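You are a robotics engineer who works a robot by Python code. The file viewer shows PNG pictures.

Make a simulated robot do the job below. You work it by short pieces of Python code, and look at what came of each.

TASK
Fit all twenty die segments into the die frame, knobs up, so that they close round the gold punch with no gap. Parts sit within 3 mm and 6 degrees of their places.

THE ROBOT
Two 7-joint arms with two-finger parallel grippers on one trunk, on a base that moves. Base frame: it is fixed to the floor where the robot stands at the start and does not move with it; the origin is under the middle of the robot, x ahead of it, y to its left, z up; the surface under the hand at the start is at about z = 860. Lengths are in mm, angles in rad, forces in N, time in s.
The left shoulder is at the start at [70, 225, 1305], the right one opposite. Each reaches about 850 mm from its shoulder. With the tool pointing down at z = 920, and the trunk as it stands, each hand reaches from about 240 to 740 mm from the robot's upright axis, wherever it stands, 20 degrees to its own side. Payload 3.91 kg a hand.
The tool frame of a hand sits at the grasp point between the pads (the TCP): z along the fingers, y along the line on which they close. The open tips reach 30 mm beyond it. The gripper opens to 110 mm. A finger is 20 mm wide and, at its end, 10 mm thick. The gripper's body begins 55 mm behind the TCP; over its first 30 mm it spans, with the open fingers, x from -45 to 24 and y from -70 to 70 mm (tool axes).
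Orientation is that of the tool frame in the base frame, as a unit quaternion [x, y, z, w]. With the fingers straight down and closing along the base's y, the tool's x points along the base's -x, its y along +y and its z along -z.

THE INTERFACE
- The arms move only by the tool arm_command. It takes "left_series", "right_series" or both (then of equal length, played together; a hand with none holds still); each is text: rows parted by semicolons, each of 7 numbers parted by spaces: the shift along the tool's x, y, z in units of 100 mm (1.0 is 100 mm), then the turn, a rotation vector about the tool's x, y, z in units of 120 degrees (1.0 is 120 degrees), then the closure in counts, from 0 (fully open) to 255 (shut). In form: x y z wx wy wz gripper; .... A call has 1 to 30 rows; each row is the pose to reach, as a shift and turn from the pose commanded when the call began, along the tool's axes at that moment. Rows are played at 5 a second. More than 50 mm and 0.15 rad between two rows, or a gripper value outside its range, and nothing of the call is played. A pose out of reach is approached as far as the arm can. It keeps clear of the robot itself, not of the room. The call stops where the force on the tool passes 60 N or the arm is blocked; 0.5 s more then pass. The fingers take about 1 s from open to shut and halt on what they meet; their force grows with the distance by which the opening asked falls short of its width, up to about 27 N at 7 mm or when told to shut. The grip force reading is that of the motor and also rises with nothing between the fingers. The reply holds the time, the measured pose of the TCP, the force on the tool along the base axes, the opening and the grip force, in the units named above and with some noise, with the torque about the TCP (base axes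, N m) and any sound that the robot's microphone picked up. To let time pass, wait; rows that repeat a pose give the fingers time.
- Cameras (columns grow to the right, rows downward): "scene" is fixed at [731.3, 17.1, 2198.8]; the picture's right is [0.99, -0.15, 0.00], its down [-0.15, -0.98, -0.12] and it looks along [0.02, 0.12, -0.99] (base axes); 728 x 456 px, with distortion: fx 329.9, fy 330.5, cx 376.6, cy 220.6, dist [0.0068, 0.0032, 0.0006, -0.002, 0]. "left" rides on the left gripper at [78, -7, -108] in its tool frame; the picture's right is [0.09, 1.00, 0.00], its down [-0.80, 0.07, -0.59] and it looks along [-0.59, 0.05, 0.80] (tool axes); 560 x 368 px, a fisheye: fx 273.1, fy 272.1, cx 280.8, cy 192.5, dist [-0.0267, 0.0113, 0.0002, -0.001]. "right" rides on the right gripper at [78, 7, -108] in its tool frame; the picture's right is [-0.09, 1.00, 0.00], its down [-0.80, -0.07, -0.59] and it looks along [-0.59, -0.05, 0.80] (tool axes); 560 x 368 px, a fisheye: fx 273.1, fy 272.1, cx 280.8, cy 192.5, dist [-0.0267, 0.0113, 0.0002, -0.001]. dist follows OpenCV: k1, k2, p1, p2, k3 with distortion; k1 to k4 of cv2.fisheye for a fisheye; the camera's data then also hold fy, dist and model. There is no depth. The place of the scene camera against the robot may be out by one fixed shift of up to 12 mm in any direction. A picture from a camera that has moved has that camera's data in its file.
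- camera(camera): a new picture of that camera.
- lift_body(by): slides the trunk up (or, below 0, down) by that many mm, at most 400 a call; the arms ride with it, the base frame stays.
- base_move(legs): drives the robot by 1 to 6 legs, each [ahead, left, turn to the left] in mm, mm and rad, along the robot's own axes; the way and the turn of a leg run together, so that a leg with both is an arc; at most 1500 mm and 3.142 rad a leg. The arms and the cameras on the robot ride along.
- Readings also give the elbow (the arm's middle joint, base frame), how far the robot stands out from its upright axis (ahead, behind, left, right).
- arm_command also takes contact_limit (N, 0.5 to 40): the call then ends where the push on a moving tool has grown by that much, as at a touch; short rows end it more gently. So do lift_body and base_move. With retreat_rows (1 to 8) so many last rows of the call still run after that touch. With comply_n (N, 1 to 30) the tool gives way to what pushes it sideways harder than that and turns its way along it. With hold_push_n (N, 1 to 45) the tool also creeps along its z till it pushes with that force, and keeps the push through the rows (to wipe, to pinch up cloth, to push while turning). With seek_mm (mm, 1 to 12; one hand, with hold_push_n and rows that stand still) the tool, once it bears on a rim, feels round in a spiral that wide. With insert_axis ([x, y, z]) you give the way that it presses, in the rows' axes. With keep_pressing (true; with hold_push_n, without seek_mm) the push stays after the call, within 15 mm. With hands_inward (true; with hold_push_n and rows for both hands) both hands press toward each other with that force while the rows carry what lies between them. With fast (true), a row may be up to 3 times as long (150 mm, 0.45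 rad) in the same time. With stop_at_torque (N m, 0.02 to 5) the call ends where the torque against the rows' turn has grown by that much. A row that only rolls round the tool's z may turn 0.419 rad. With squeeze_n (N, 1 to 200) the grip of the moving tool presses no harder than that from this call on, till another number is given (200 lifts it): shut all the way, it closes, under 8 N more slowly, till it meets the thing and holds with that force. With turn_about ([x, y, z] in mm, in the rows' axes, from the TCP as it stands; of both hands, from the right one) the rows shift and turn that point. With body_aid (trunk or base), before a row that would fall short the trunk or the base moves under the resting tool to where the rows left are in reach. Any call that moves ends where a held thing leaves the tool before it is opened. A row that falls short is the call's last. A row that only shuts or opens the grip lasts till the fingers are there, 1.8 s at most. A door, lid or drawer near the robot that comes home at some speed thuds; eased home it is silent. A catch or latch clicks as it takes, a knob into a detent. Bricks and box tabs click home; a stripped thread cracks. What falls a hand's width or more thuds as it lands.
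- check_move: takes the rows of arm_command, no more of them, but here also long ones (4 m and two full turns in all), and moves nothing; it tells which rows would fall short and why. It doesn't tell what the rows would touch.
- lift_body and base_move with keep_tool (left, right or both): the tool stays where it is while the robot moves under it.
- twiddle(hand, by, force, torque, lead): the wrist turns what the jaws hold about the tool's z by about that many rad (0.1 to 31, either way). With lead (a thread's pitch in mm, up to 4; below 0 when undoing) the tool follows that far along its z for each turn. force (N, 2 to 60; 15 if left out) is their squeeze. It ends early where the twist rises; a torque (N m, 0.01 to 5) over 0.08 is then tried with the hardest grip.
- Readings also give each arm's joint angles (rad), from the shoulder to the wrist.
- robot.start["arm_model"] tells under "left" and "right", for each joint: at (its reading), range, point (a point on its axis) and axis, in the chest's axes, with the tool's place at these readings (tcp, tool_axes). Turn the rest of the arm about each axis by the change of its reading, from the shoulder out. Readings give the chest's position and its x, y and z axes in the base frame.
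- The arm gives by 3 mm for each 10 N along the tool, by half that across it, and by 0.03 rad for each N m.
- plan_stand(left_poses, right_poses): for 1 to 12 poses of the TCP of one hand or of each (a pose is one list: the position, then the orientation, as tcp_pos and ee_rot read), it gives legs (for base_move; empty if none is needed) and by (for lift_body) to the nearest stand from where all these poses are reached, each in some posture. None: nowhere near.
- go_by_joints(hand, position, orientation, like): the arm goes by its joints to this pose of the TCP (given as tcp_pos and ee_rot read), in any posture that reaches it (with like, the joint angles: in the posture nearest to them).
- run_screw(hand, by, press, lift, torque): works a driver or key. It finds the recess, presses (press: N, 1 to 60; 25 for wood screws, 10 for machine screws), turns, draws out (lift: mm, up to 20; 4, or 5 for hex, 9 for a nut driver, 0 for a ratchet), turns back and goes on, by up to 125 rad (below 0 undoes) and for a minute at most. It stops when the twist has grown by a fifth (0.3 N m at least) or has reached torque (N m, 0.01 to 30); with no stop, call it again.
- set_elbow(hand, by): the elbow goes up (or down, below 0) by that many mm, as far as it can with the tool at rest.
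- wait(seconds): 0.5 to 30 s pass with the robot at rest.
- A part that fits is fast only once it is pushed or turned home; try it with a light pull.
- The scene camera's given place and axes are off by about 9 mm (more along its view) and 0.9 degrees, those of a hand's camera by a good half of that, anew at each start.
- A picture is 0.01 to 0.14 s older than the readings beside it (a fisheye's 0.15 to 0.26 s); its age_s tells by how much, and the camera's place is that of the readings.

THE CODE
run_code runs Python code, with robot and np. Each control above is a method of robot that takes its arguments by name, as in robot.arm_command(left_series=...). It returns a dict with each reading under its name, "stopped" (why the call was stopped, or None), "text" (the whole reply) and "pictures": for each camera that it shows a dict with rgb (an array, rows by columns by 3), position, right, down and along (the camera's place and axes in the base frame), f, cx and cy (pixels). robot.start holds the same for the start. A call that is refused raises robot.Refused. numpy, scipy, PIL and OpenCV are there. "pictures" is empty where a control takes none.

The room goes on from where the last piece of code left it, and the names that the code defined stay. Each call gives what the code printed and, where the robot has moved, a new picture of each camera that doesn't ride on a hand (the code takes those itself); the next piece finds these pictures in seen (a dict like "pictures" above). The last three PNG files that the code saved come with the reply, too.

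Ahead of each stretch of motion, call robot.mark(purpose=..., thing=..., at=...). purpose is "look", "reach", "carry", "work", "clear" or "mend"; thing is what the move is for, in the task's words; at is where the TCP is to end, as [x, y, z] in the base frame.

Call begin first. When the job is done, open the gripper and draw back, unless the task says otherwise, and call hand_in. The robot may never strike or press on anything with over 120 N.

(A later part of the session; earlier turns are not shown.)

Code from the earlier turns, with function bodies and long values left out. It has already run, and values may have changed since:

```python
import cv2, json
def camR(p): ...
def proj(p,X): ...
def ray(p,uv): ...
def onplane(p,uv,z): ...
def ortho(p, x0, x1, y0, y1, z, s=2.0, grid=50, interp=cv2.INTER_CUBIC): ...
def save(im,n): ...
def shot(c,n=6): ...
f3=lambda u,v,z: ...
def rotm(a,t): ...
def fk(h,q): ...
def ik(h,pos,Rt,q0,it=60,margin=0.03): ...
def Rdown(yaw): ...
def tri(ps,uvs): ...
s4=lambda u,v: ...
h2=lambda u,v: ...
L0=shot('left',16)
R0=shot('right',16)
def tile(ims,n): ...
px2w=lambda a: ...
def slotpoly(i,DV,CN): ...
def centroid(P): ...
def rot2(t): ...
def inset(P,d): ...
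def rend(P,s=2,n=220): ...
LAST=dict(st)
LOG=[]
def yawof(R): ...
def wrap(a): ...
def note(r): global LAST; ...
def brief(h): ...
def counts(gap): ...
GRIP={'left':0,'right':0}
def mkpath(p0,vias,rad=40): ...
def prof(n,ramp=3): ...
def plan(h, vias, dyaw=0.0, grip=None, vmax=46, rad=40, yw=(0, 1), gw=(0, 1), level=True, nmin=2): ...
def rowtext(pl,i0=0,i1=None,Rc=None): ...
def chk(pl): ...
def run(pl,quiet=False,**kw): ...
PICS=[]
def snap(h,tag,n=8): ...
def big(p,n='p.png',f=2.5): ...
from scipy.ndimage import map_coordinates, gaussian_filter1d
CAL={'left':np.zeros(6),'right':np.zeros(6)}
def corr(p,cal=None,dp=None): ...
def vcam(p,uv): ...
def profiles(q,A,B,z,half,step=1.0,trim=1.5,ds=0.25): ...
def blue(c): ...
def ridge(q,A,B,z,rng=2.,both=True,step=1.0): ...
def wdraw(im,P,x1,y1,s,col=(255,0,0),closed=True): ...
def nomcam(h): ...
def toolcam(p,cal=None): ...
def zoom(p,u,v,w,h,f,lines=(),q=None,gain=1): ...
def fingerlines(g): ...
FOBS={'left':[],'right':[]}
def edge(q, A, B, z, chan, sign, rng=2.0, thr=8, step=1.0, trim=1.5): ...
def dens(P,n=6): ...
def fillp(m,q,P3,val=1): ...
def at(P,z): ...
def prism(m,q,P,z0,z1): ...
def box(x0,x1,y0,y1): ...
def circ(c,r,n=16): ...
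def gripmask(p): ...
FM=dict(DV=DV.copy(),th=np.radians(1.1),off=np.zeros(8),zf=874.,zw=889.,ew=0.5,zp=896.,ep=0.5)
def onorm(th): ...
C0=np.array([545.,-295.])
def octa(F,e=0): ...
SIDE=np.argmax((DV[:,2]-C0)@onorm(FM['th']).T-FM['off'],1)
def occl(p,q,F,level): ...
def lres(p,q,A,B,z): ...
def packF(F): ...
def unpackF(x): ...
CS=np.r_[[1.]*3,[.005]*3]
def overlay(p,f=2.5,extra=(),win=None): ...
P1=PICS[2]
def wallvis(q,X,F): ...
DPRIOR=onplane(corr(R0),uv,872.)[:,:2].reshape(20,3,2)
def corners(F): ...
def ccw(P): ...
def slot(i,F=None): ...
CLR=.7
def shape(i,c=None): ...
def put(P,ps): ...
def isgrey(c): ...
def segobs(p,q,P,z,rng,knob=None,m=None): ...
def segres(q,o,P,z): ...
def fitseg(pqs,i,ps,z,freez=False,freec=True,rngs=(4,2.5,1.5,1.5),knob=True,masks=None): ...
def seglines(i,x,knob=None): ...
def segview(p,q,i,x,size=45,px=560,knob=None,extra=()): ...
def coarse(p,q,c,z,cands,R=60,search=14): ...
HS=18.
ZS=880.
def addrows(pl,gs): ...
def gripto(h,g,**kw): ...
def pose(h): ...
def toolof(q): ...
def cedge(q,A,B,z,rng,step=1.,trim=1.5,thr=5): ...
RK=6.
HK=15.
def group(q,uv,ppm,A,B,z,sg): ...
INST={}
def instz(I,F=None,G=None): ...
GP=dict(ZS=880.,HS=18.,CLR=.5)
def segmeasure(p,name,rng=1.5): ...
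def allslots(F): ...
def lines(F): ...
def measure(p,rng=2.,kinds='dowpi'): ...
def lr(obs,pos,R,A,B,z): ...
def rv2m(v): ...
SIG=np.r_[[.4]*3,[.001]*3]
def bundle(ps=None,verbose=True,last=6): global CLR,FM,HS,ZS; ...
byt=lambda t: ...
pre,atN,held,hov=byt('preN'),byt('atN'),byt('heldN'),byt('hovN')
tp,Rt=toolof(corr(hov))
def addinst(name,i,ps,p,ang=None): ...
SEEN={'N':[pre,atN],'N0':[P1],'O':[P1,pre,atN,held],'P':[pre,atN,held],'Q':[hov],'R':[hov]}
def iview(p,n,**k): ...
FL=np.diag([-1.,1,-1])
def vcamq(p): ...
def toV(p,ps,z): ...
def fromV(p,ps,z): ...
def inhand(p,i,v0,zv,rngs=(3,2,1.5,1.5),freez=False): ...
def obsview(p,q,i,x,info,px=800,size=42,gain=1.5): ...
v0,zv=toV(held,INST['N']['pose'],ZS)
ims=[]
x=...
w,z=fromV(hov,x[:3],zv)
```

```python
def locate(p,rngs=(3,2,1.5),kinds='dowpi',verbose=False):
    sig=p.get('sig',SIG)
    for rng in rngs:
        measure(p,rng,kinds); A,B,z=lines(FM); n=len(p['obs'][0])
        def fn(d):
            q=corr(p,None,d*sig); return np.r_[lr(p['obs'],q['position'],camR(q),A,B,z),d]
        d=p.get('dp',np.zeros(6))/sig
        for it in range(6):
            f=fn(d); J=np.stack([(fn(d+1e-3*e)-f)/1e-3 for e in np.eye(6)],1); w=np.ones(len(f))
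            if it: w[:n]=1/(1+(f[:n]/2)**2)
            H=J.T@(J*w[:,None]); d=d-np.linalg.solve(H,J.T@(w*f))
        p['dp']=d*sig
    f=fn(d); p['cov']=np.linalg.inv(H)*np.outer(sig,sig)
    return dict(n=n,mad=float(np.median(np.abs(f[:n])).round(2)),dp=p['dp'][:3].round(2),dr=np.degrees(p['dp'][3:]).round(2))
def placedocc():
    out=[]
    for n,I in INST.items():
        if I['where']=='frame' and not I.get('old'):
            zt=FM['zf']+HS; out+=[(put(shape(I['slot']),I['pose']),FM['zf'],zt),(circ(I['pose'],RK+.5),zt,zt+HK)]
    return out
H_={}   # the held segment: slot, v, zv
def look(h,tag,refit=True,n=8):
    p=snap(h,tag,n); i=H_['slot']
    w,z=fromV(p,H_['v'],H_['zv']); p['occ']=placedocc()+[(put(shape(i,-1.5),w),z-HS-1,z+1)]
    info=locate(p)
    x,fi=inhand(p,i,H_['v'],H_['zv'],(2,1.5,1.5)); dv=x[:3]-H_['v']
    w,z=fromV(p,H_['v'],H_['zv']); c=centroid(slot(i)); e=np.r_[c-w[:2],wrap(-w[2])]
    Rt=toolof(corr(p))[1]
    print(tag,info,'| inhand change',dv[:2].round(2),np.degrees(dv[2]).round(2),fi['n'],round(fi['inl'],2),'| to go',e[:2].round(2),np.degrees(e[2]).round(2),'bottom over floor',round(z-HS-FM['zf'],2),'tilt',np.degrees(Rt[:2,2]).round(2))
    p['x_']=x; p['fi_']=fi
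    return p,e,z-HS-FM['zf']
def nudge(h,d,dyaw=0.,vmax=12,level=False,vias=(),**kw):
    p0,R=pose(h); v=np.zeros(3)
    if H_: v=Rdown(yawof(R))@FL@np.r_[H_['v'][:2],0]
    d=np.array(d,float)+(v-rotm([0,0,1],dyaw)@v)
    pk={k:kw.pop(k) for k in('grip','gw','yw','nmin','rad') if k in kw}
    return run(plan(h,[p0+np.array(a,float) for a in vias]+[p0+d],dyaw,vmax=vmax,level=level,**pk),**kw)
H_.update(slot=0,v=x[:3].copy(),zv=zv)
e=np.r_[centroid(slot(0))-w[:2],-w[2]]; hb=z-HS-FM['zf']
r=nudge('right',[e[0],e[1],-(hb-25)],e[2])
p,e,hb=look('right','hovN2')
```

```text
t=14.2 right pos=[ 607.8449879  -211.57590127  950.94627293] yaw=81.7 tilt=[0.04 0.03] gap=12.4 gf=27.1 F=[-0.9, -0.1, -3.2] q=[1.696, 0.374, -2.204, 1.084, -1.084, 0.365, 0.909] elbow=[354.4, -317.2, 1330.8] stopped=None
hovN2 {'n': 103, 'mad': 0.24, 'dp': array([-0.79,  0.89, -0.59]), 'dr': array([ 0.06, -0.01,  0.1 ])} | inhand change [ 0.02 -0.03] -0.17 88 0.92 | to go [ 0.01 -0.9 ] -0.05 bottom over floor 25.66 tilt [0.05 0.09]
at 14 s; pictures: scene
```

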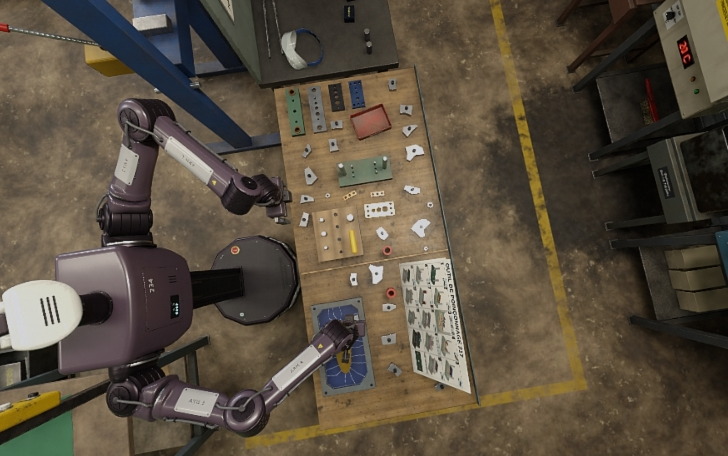

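```python
SIG=np.r_[[.7]*3,[.0012]*3]
r=nudge('right',[e[0],e[1],-(hb-14)],e[2],vmax=5,contact_limit=4)
print(r['text'][:100])
p,e,hb=look('right','hovN3')
save(obsview(p,vcamq(p),0,p['x_'],p['fi_']),'p.png')
```

```text
t=15.4 right pos=[ 606.44516059 -211.61384345  938.84403941] yaw=81.8 tilt=[0.05 0.1 ] gap=12.4 gf=27.0 F=[0.0, 1.2, -2.8] q=[1.67, 0.368, -2.206, 1.066, -1.066, 0.356, 0.904] elbow=[355.3, -317.1, 1321.4] stopped=None
time: 15.4
left_tcp_pos: [471.7, 230.2, 1180.4]
left_ee_rot: [0.0, 1.0, 0.0, -0.001]
left_ft_force: 
hovN3 {'n': 102, 'mad': 0.26, 'dp': array([0.55, 0.03, 0.57]), 'dr': array([ 0.03, -0.08,  0.01])} | inhand change [-0.1   0.07] -0.12 85 0.93 | to go [-0.2   0.06] -0.06 bottom over floor 14.69 tilt [0.13 0.13]
at 15 s; pictures: scene, p.png
```

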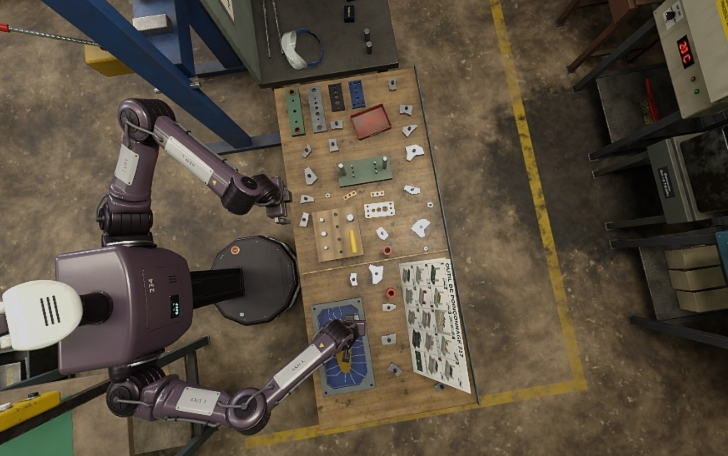

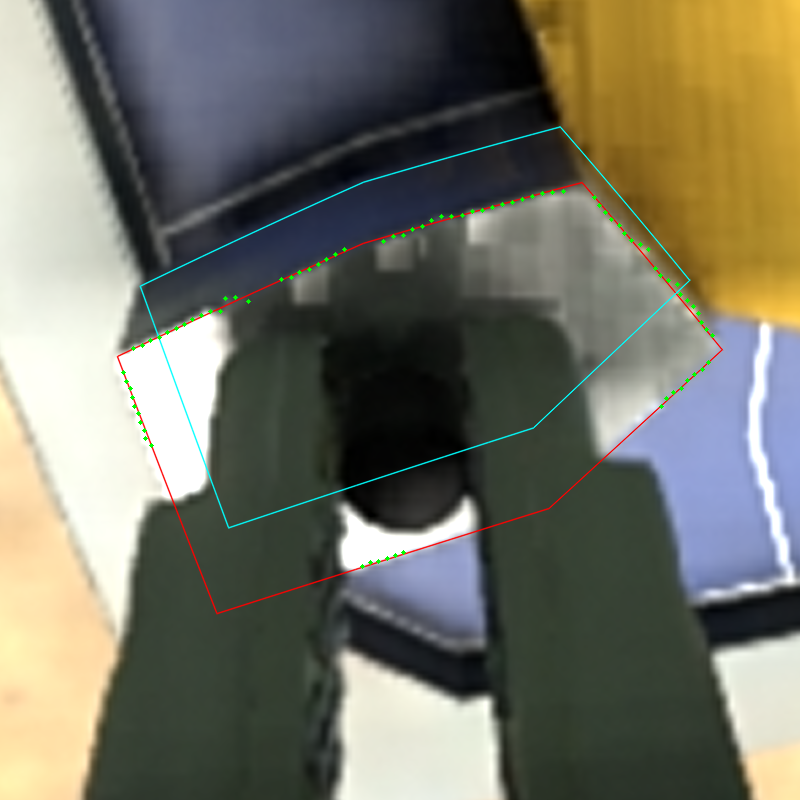

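```python
r=nudge('right',[e[0],e[1],-(hb+2)],0,vmax=5,contact_limit=4)
p,e,hb=look('right','setN')
save(np.hstack([obsview(p,vcamq(p),0,p['x_'],p['fi_']),overlay(p,5,win=(290,130,160,160))]),'p.png')
```

```text
STOP stopped in row 6 (right hand): the force on the tool changed by as much as was asked; the commanded pose now lies on the row's line, as far along as the tool got
t=17.2 right pos=[ 607.06607666 -211.97832501  925.360575  ] yaw=81.8 tilt=[0.13 0.16] gap=12.4 gf=26.5 F=[1.7, 0.7, -3.0] q=[1.641, 0.36, -2.208, 1.042, -1.049, 0.349, 0.899] elbow=[356.4, -314.7, 1314.6] stopped=stopped in row 6 (right hand): the force on the tool changed by as much as was asked; the commanded pose now lies on the row's line, as far along as the tool got
setN {'n': 100, 'mad': 0.24, 'dp': array([ 0.03,  0.45, -0.22]), 'dr': array([ 0.  , -0.  ,  0.04])} | inhand change [-0.1  -0.07] -0.38 80 0.99 | to go [-0.13  0.01] -0.11 bottom over floor 0.36 tilt [0.13 0.17]
at 17 s; pictures: scene, p.png
```

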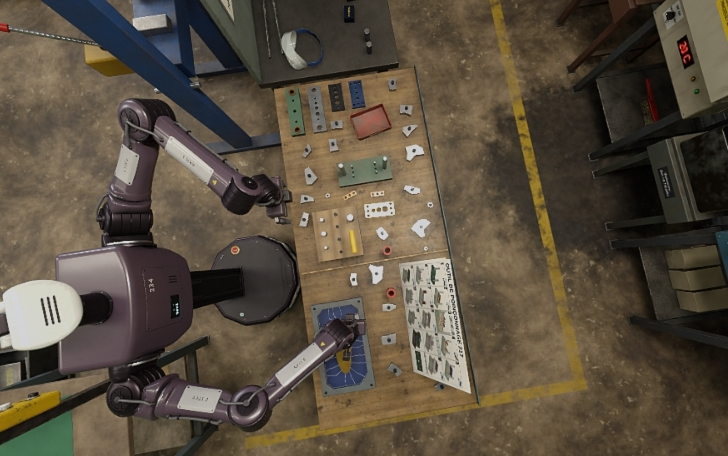

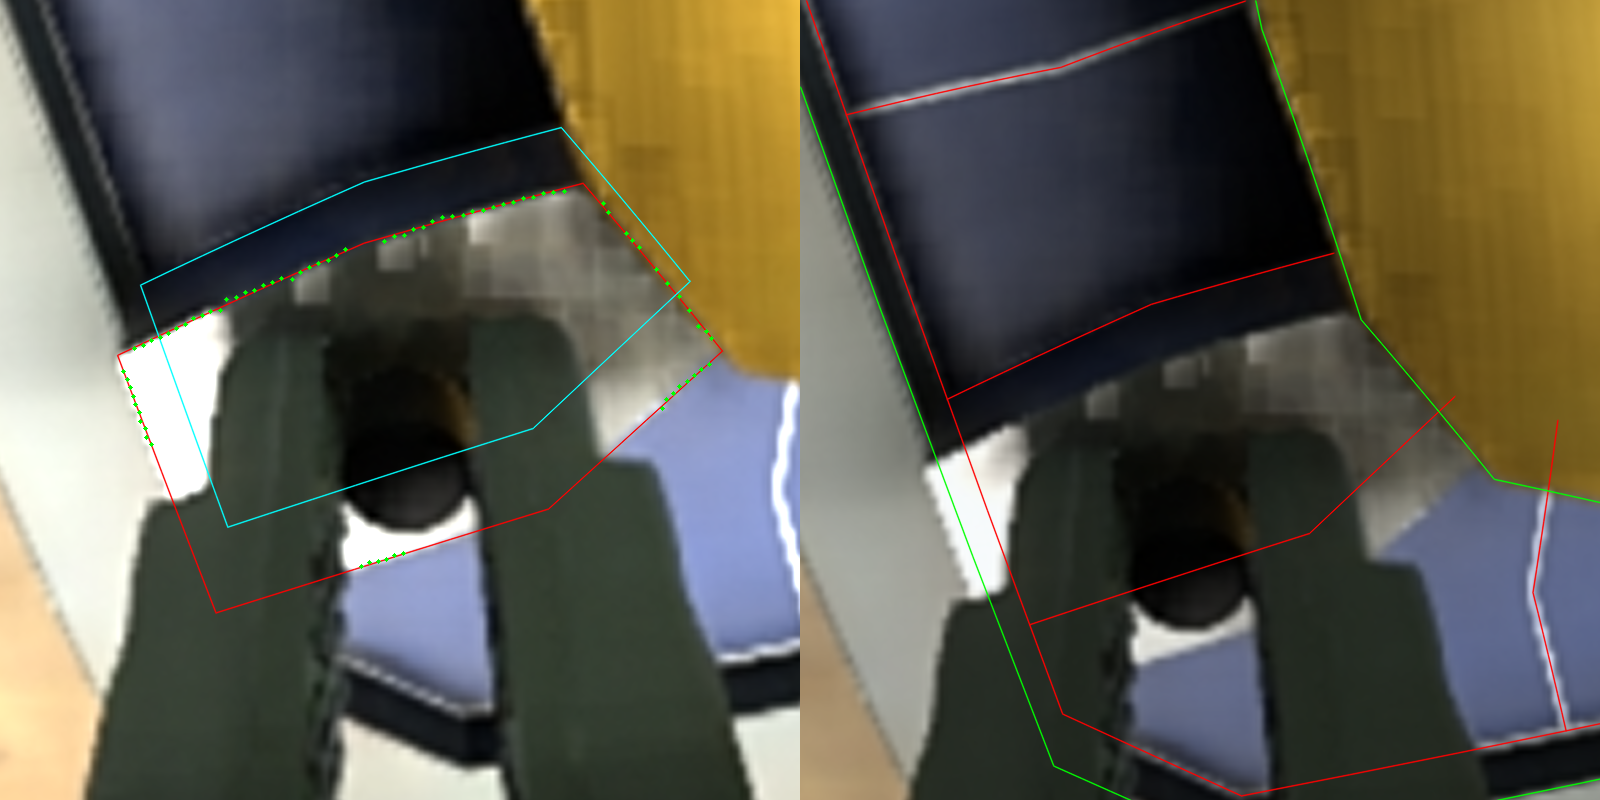

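```python
DONE={}
def release(h,name,p,up=28,gap=21):
    i=H_['slot']; w,z=fromV(p,H_['v'],H_['zv'])
    p0=pose(h)[0]; robot.mark(purpose='clear',thing='die segment',at=[float(p0[0]),float(p0[1]),float(p0[2]+up)])
    GRIP[h]=counts(gap); pl=plan(h,[p0+[0,0,up]],0.,vmax=14,level=False)
    for k,v in(('P',pl['p0'][None]),('yaw',np.zeros(1)),('tilt',np.zeros((1,3))),('g',pl['g'][:1])): pl[k]=np.concatenate([v,pl[k]])
    r=run(pl,quiet=True); H_.clear(); DONE[i]=name
    n='f'+name; INST[n]=dict(slot=i,pose=np.r_[w[:2],wrap(w[2])],where='frame')
    p=snap(h,'up'+name); p['occ']=placedocc(); info=locate(p)
    x,fi=fitseg([(p,corr(p))],i,INST[n]['pose'],FM['zf']+HS,freec=False,rngs=(2,1.5,1.5),masks=[topmask(p)])
    print('released',name,info,'off',(x[:2]-centroid(slot(i))).round(2),np.degrees(wrap(x[2])).round(2),fi['n'],round(fi['inl'],2),'gap',LAST[h+'_finger_gap'],r['stopped'])
    p['x_']=x; p['fi_']=fi; return p
def topmask(p):
    q=corr(p); m=gripmask(p); z=FM['zf']+HS
    prism(m,q,FM['DV'][:,0],z,FM['zp'])
    for (Po,z0,z1) in p.get('occ',[]):
        if z1>z+1: prism(m,q,Po,max(z0,z),z1)
    return m
ZPRE=ZS+80
def turn(h,yaw):
    # the turn to this yaw (deg) that stays inside the wrist's range
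    y0=np.degrees(yawof(pose(h)[1])); q7=LAST[h+'_joint angles'][6]; s=-1 if h=='right' else 1
    c=[(yaw-y0+180)%360-180+k*360 for k in(-1,0,1)]
    return np.radians(min(c,key=lambda d:abs(q7+s*np.radians(d))))
def reach(h,xy,yaw,vias=(),z=None,check=True,**kw):
    z=ZPRE if z is None else z
    robot.mark(purpose='reach',thing='die segment',at=[float(xy[0]),float(xy[1]),float(ZS+36)])
    kw.setdefault('gw',(.1,.8)); pl=plan(h,list(vias)+[[xy[0],xy[1],z]],turn(h,yaw),grip=counts(34),**kw)
    t=chk(pl)
    if t!='every row is in reach': print(t); raise RuntimeError('reach')
    return run(pl)
pu=release('right','N',p)
ims=[obsview(pu,corr(pu),0,pu['x_'],pu['fi_'])]
reach('right',INST['O']['pose'],174)
p=snap('right','preO'); x=addinst('O',list(range(20)),INST['O']['pose'],p); ims.append(iview(p,'O',px=800))
save(np.hstack(ims),'p.png'); big(p,'r.png')
```

```text
released N {'n': 104, 'mad': 0.26, 'dp': array([-0.84, -0.43, -1.93]), 'dr': array([ 0.02, -0.02, -0.1 ])} off [0.33 0.22] -0.02 85 1.0 gap 21.1 None
t=23.5 right pos=[631.14295037 -55.83310992 954.83286615] yaw=173.9 tilt=[-0.18 -0.04] gap=33.3 gf=0.2 F=[0.3, -0.2, -0.1] q=[1.614, -0.119, -2.309, 0.649, -1.096, 0.597, -0.562] elbow=[365.2, -173.0, 1306.0] stopped=None
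O [(1018, 14, 84), (904, 3, 267), (902, 3, 93), (842, 14, 267)] [631.53 -55.44   1.46 877.39   0.23] 105 0.16 1.0
at 23 s; pictures: scene, p.png, r.png
```

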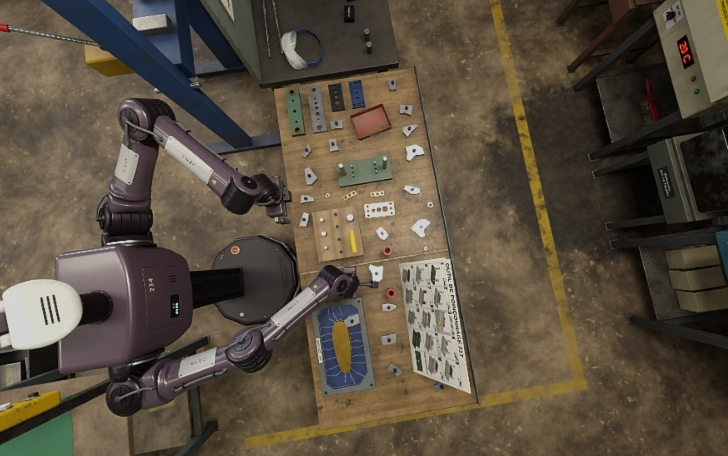

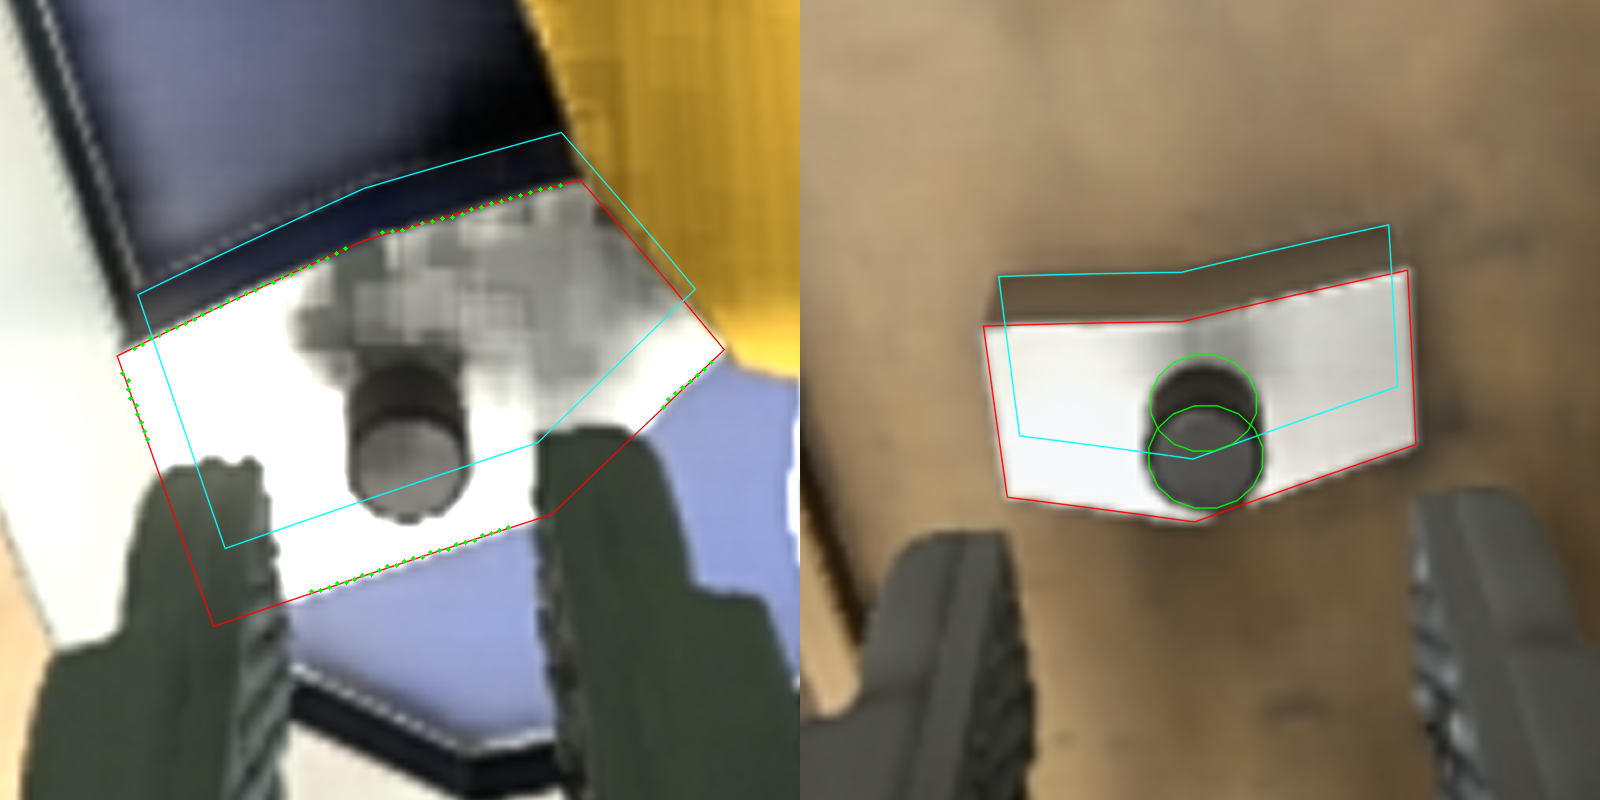

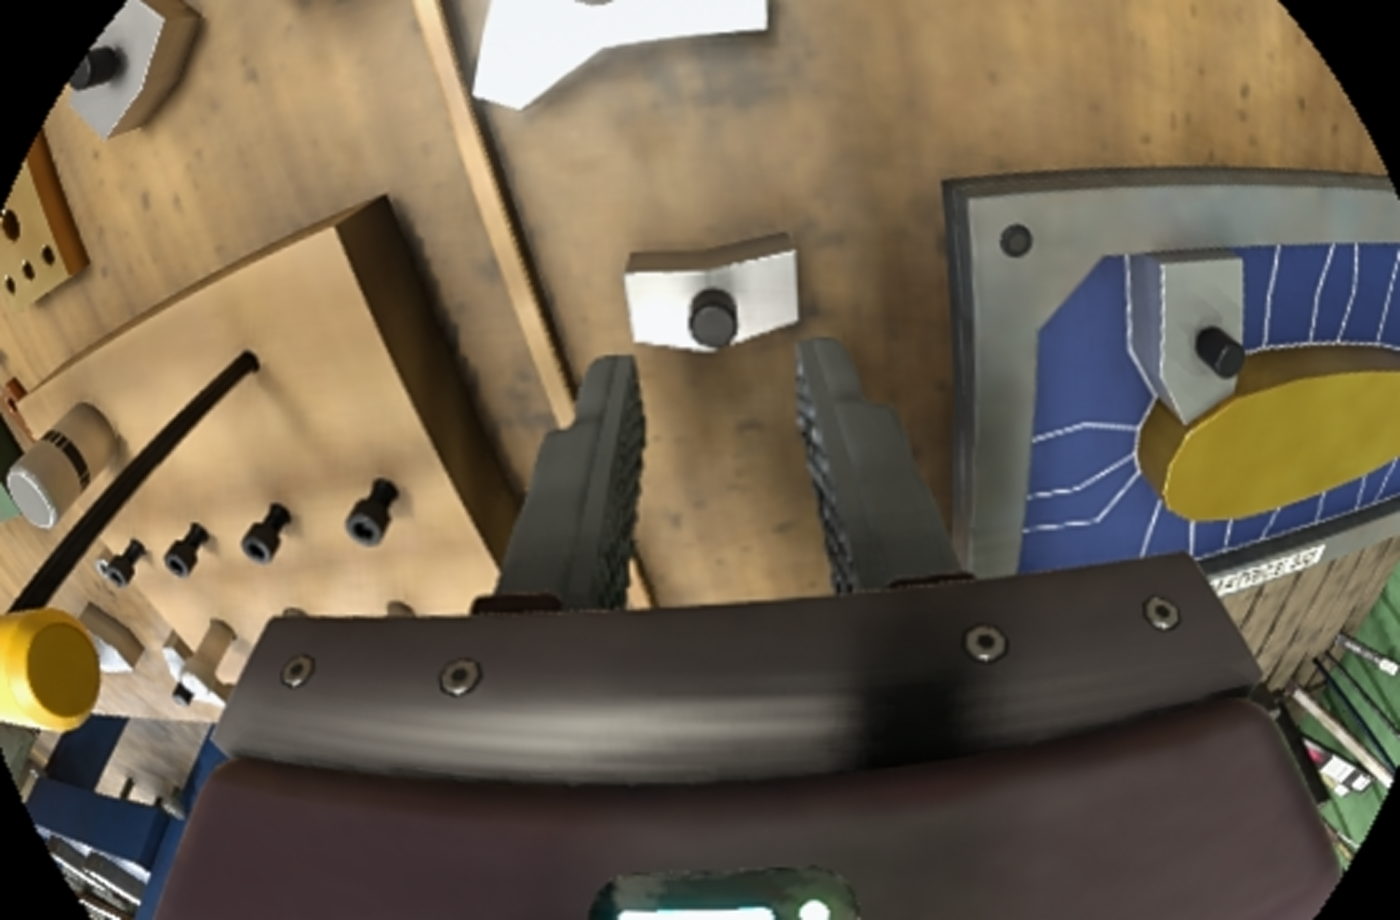

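```python
A_=np.array([r['left_tcp_pos'] for r in LOG]); print(A_.mean(0),A_.std(0))
p=byt('preO'); p['occ']=placedocc(); print(locate(p)); segmeasure(p,'O',2); segmeasure(p,'fN',2); segmeasure(byt('upN'),'fN',2)
bundle(last=12)
TR={r['time']:r for r in LOG}
for p in PICS:
    if p['cam']=='right' and p['t'] in TR and 'dp' in p:
        tv=toolof(corr(p))[0]; tc=toolof(corr(p,None,np.zeros(6)))[0]; print(p['tag'],(tv-tc).round(2),(tv-TR[p['t']]['right_tcp_pos']).round(2))
```

```text
[ 471.68  230.71 1180.13] [0.36       0.63474404 0.31953091]
{'n': 112, 'mad': 0.63, 'dp': array([ 1.28,  0.65, -0.62]), 'dr': array([ 0.08, -0.02,  0.01])}
{'zf': 871.1, 'zw': 882.22, 'ew': 0.71, 'zp': 894.44, 'ep': 0.11} sd [0.61 0.6  0.06 0.6  0.1 ] {'ZS': 878.46, 'HS': 19.41, 'CLR': 0.33} [0.63 0.17 0.05] maxsd DV 2.59
left [ 2.24 -0.96 -1.88] [-0.09  0.06  0.18] sd [1.21 1.09 0.76] [0.38 0.38 0.22]
right [-3.2  -0.18  9.49] [-0.77 -0.18  0.3 ] sd [0.29 0.27 0.5 ] [0.04 0.08 0.09]
  start right 167 mad 0.26 [0.04 0.15 0.19] [ 0.   -0.01  0.03]
  frame1 right 199 mad 0.29 [ 0.54  0.15 -0.6 ] [ 0.05  0.03 -0.04]
  preN right 44 mad 0.17 [ 0.18  0.06 -0.64] [-0.01  0.01  0.01]
  atN right 35 mad 0.26 [-0.37 -0.49  0.57] [-0.    0.01 -0.03]
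  heldN right 25 mad 0.31 [ 0.11 -0.62  0.38] [-0.01 -0.02 -0.02]
  hovN right 129 mad 0.18 [-0.27 -1.05  1.11] [0.01 0.02 0.03]
  hovN2 right 103 mad 0.18 [-0.85  0.88 -0.23] [0.04 0.   0.11]
  hovN3 right 102 mad 0.19 [0.57 0.   0.92] [ 0.01 -0.04  0.01]
  setN right 100 mad 0.16 [0.05 0.44 0.15] [-0.02  0.04  0.04]
  upN right 118 mad 0.18 [-0.87 -0.46 -1.57] [ 0.01  0.01 -0.09]
  preO right 134 mad 0.34 [ 1.01  0.23 -0.24] [ 0.06 -0.03 -0.04]
frame1 [ 0.49  0.18 -0.64] [ 1.21  0.89 -0.95]
preN [ 0.14  0.05 -0.65] [-0.48  0.61 -1.01]
atN [-0.36 -0.49  0.56] [-1.15 -0.85  1.64]
heldN [ 0.16 -0.65  0.37] [-2.55 -1.28  0.66]
hovN [-0.35 -1.04  1.11] [-0.09  0.08 -0.24]
hovN2 [-1.    0.98 -0.17] [-0.45  0.51 -0.23]
hovN3 [0.62 0.03 0.95] [-1.03  1.31 -0.01]
setN [-0.08  0.42  0.11] [-1.51  1.04 -0.33]
upN [-0.76 -0.47 -1.56] [-1.36  0.19 -1.35]
preO [ 1.07  0.39 -0.27] [ 0.11  2.96 -0.74]
at 23 s; pictures: none, as the robot has not moved
```

```python
p=byt('preO')
save(np.vstack([np.hstack([iview(p,'fN',px=800,size=50),iview(byt('upN'),'fN',px=800)]),np.hstack([iview(atN,'O',px=800,size=40),iview(pre,'P',px=800,size=50)])]),'p.png')
save(overlay(p,7,win=(470,160,180,160)),'r.png')
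```

```text
at 23 s; pictures: p.png, r.png
```

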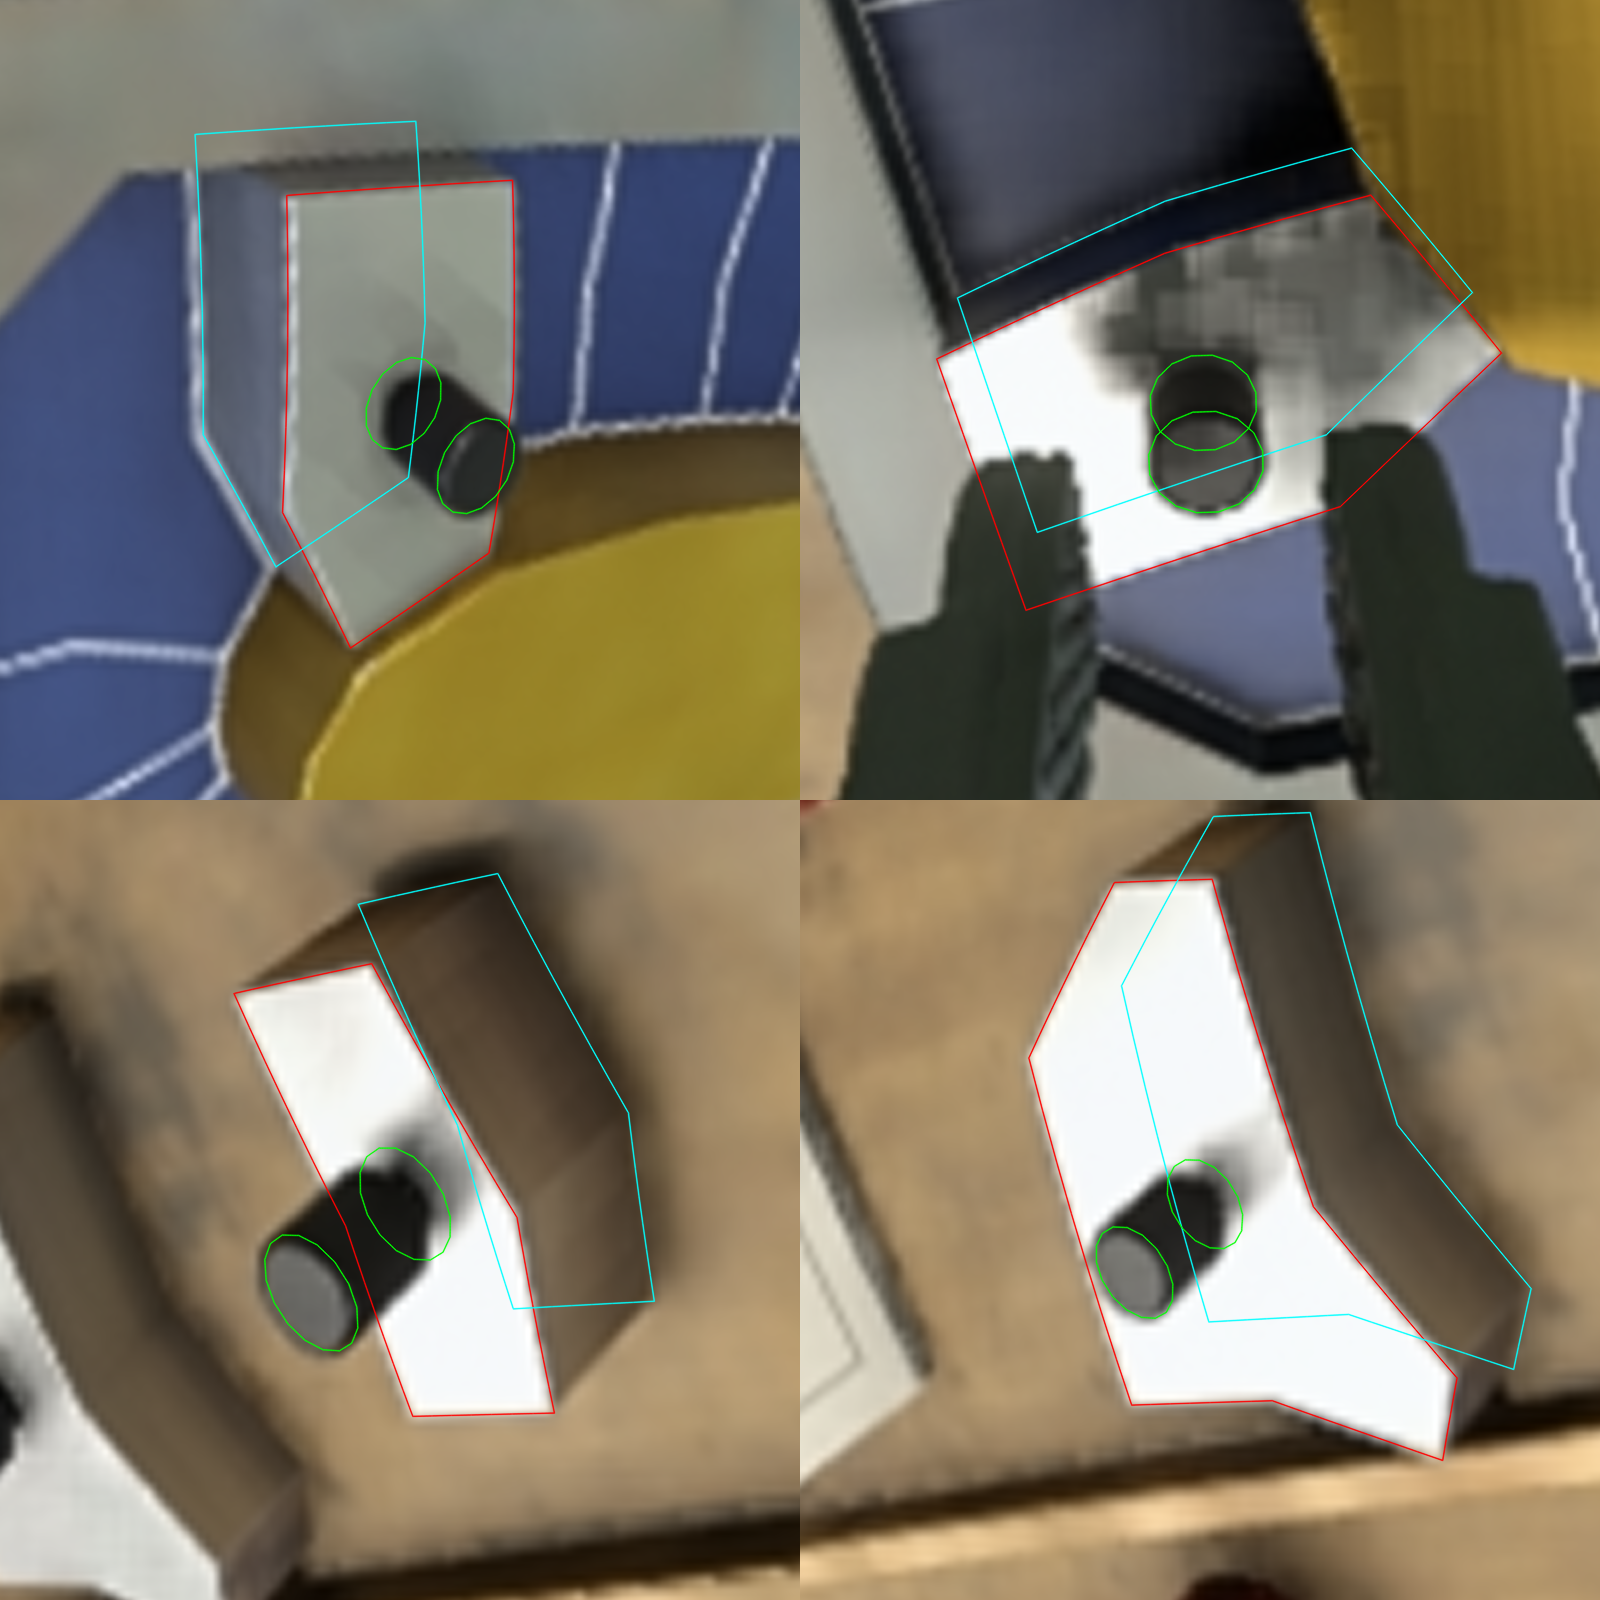

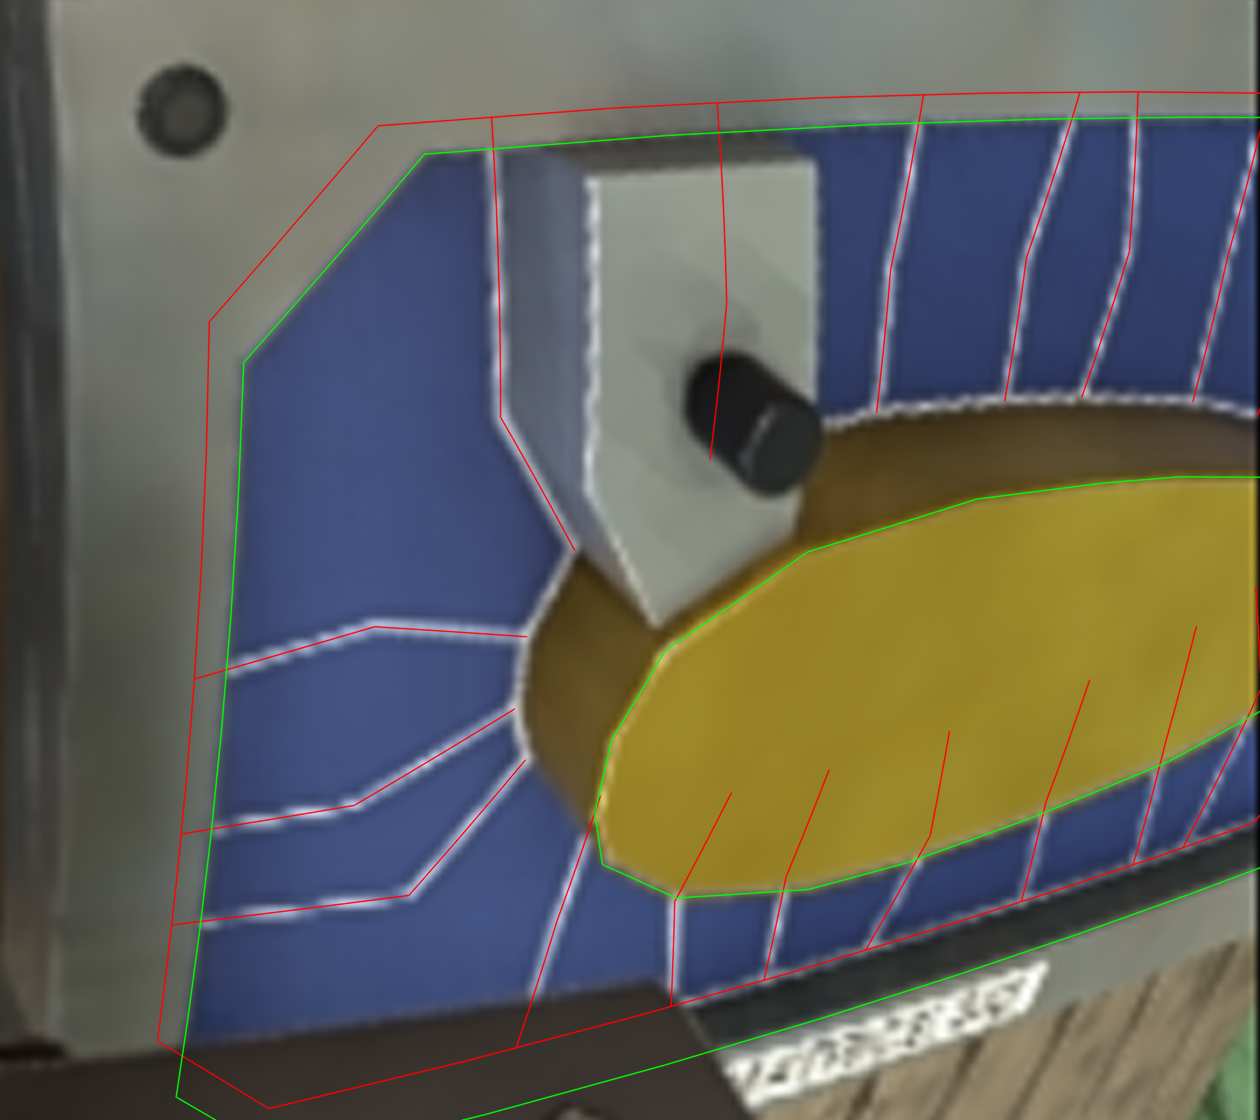

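```python
HK=15.5
def tryframe(p):
    p['occ']=placedocc()
    if measure(p,3)>25: return locate(p)
    p.pop('obs',None); return None
def grasp(h,name,p,dyaw=0.):
    I=INST[name]; i=I['slot']; q=corr(p)
    x,fi=fitseg([(p,q)],i,I['pose'],ZS,freec=False,rngs=(2,1.5,1.5))
    assert fi['inl']>.85 and fi['n']>55,(fi['inl'],fi['n'])
    tp=toolof(q)[0]; d=np.r_[x[:2],ZS+36]-tp
    robot.mark(purpose='reach',thing='die segment',at=[float(v) for v in tp+d])
    p0=pose(h)[0]; lat=np.hypot(*d[:2])
    vias=[p0+d] if lat<3 and abs(dyaw)<.2 else [p0+d+[0,0,min(20,-d[2]*.6)],p0+d]
    pl=addrows(plan(h,vias,dyaw,vmax=18,rad=14,yw=(0,.7)),[255]); r=run(pl)
    assert not r['stopped'] and 10<LAST[h+'_finger_gap']<14.5
    g=snap(h,'held'+name); info=tryframe(g); INST[name]['pose']=x[:3].copy()
    v0,za=toV(g,x[:3],ZS); zb=ZS-(tp[2]+d[2]+.5); zr=ZS-LAST[h+'_tcp_pos'][2]
    xc,fc=inhand(g,i,v0,za,freez=True); xc,fc=inhand(g,i,xc[:3],xc[3],(1.5,1.5),freez=True)
    wa=6 if info else 2
    zv=(wa*za+1.5*zb+1.5*zr+2*xc[3])/(wa+5)
    xh,fh=inhand(g,i,xc[:3],zv,(2,1.5,1.5))
    print('held',name,'slot',i,info,'z:',np.round([za,zb,zr,xc[3]],2),'->',round(zv,2),'v',xh[:2].round(2),np.degrees(xh[2]).round(2),'before',v0[:2].round(2),np.degrees(v0[2]).round(2),fh['n'],round(fh['inl'],2))
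    H_.clear(); H_.update(slot=i,v=xh[:3].copy(),zv=zv,name=name,held=g,zs=(za,zb,zr,xc[3])); g['x_']=xh; g['fi_']=fh
    return g
def placepose(hb):
    yaw=wrap(-H_['v'][2]); c=centroid(slot(H_['slot']))
    return np.r_[c-rot2(yaw)@H_['v'][:2],FM['zf']+hb+HS-H_['zv']],np.degrees(yaw)
def carry(h,hb=28,zc=None,vias=(),lift=None,rad=30,vmax=40,yw=(.12,.88),go=True):
    T,yaw=placepose(hb); p0=pose(h)[0]; zc=max(T[2]+16,975) if zc is None else zc
    pl=plan(h,[[p0[0],p0[1],lift or zc]]+list(vias)+[[T[0],T[1],zc],T],turn(h,yaw),rad=rad,vmax=vmax,yw=yw)
    t=chk(pl)
    if t!='every row is in reach': print(t); raise RuntimeError('reach')
    if not go: return pl
    robot.mark(purpose='carry',thing='die segment',at=[float(v) for v in placepose(0)[0]])
    r=run(pl); assert not r['stopped']
    return look(h,'hov'+H_['name'])
def hview(p,px=800): return obsview(p,vcamq(p),H_['slot'],p['x_'],p['fi_'],px)
g=grasp('right','O',byt('preO'))
p,e,hb=carry('right')
save(np.hstack([hview(g),hview(p)]),'p.png'); save(overlay(p,3),'r.png')
```

```text
t=25.5 right pos=[634.02819159 -54.48987533 915.75313554] yaw=173.8 tilt=[ 0.22 -0.18] gap=12.4 gf=27.1 F=[-1.1, 1.2, 0.0] q=[1.503, -0.188, -2.395, 0.501, -1.031, 0.637, -0.56] elbow=[363.8, -155.9, 1271.3] stopped=None
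held O slot 14 {'n': 54, 'mad': 0.23, 'dp': array([ 0.47,  0.35, -0.51]), 'dr': array([ 0.07, -0.02,  0.04])} z: [-36.76 -36.5  -36.14 -36.51] -> -36.6 v [ 0.85 -0.05] -90.33 before [1.3  0.97] -90.37 71 0.94
t=29.0 right pos=[ 497.54301026 -263.61824879  956.30613312] yaw=90.3 tilt=[0.08 0.29] gap=12.4 gf=26.6 F=[1.0, 0.1, -0.6] q=[1.634, 0.85, -1.939, 1.63, -1.243, 0.021, 0.771] elbow=[280.8, -436.6, 1312.2] stopped=None
hovO {'n': 47, 'mad': 0.22, 'dp': array([ 0.73, -0.32,  0.08]), 'dr': array([-0.05, -0.01, -0.02])} | inhand change [0.52 0.18] 0.2 48 0.98 | to go [1.14 1.35] 0.05 bottom over floor 29.22 tilt [0.09 0.24]
at 29 s; pictures: scene, p.png, r.png
```

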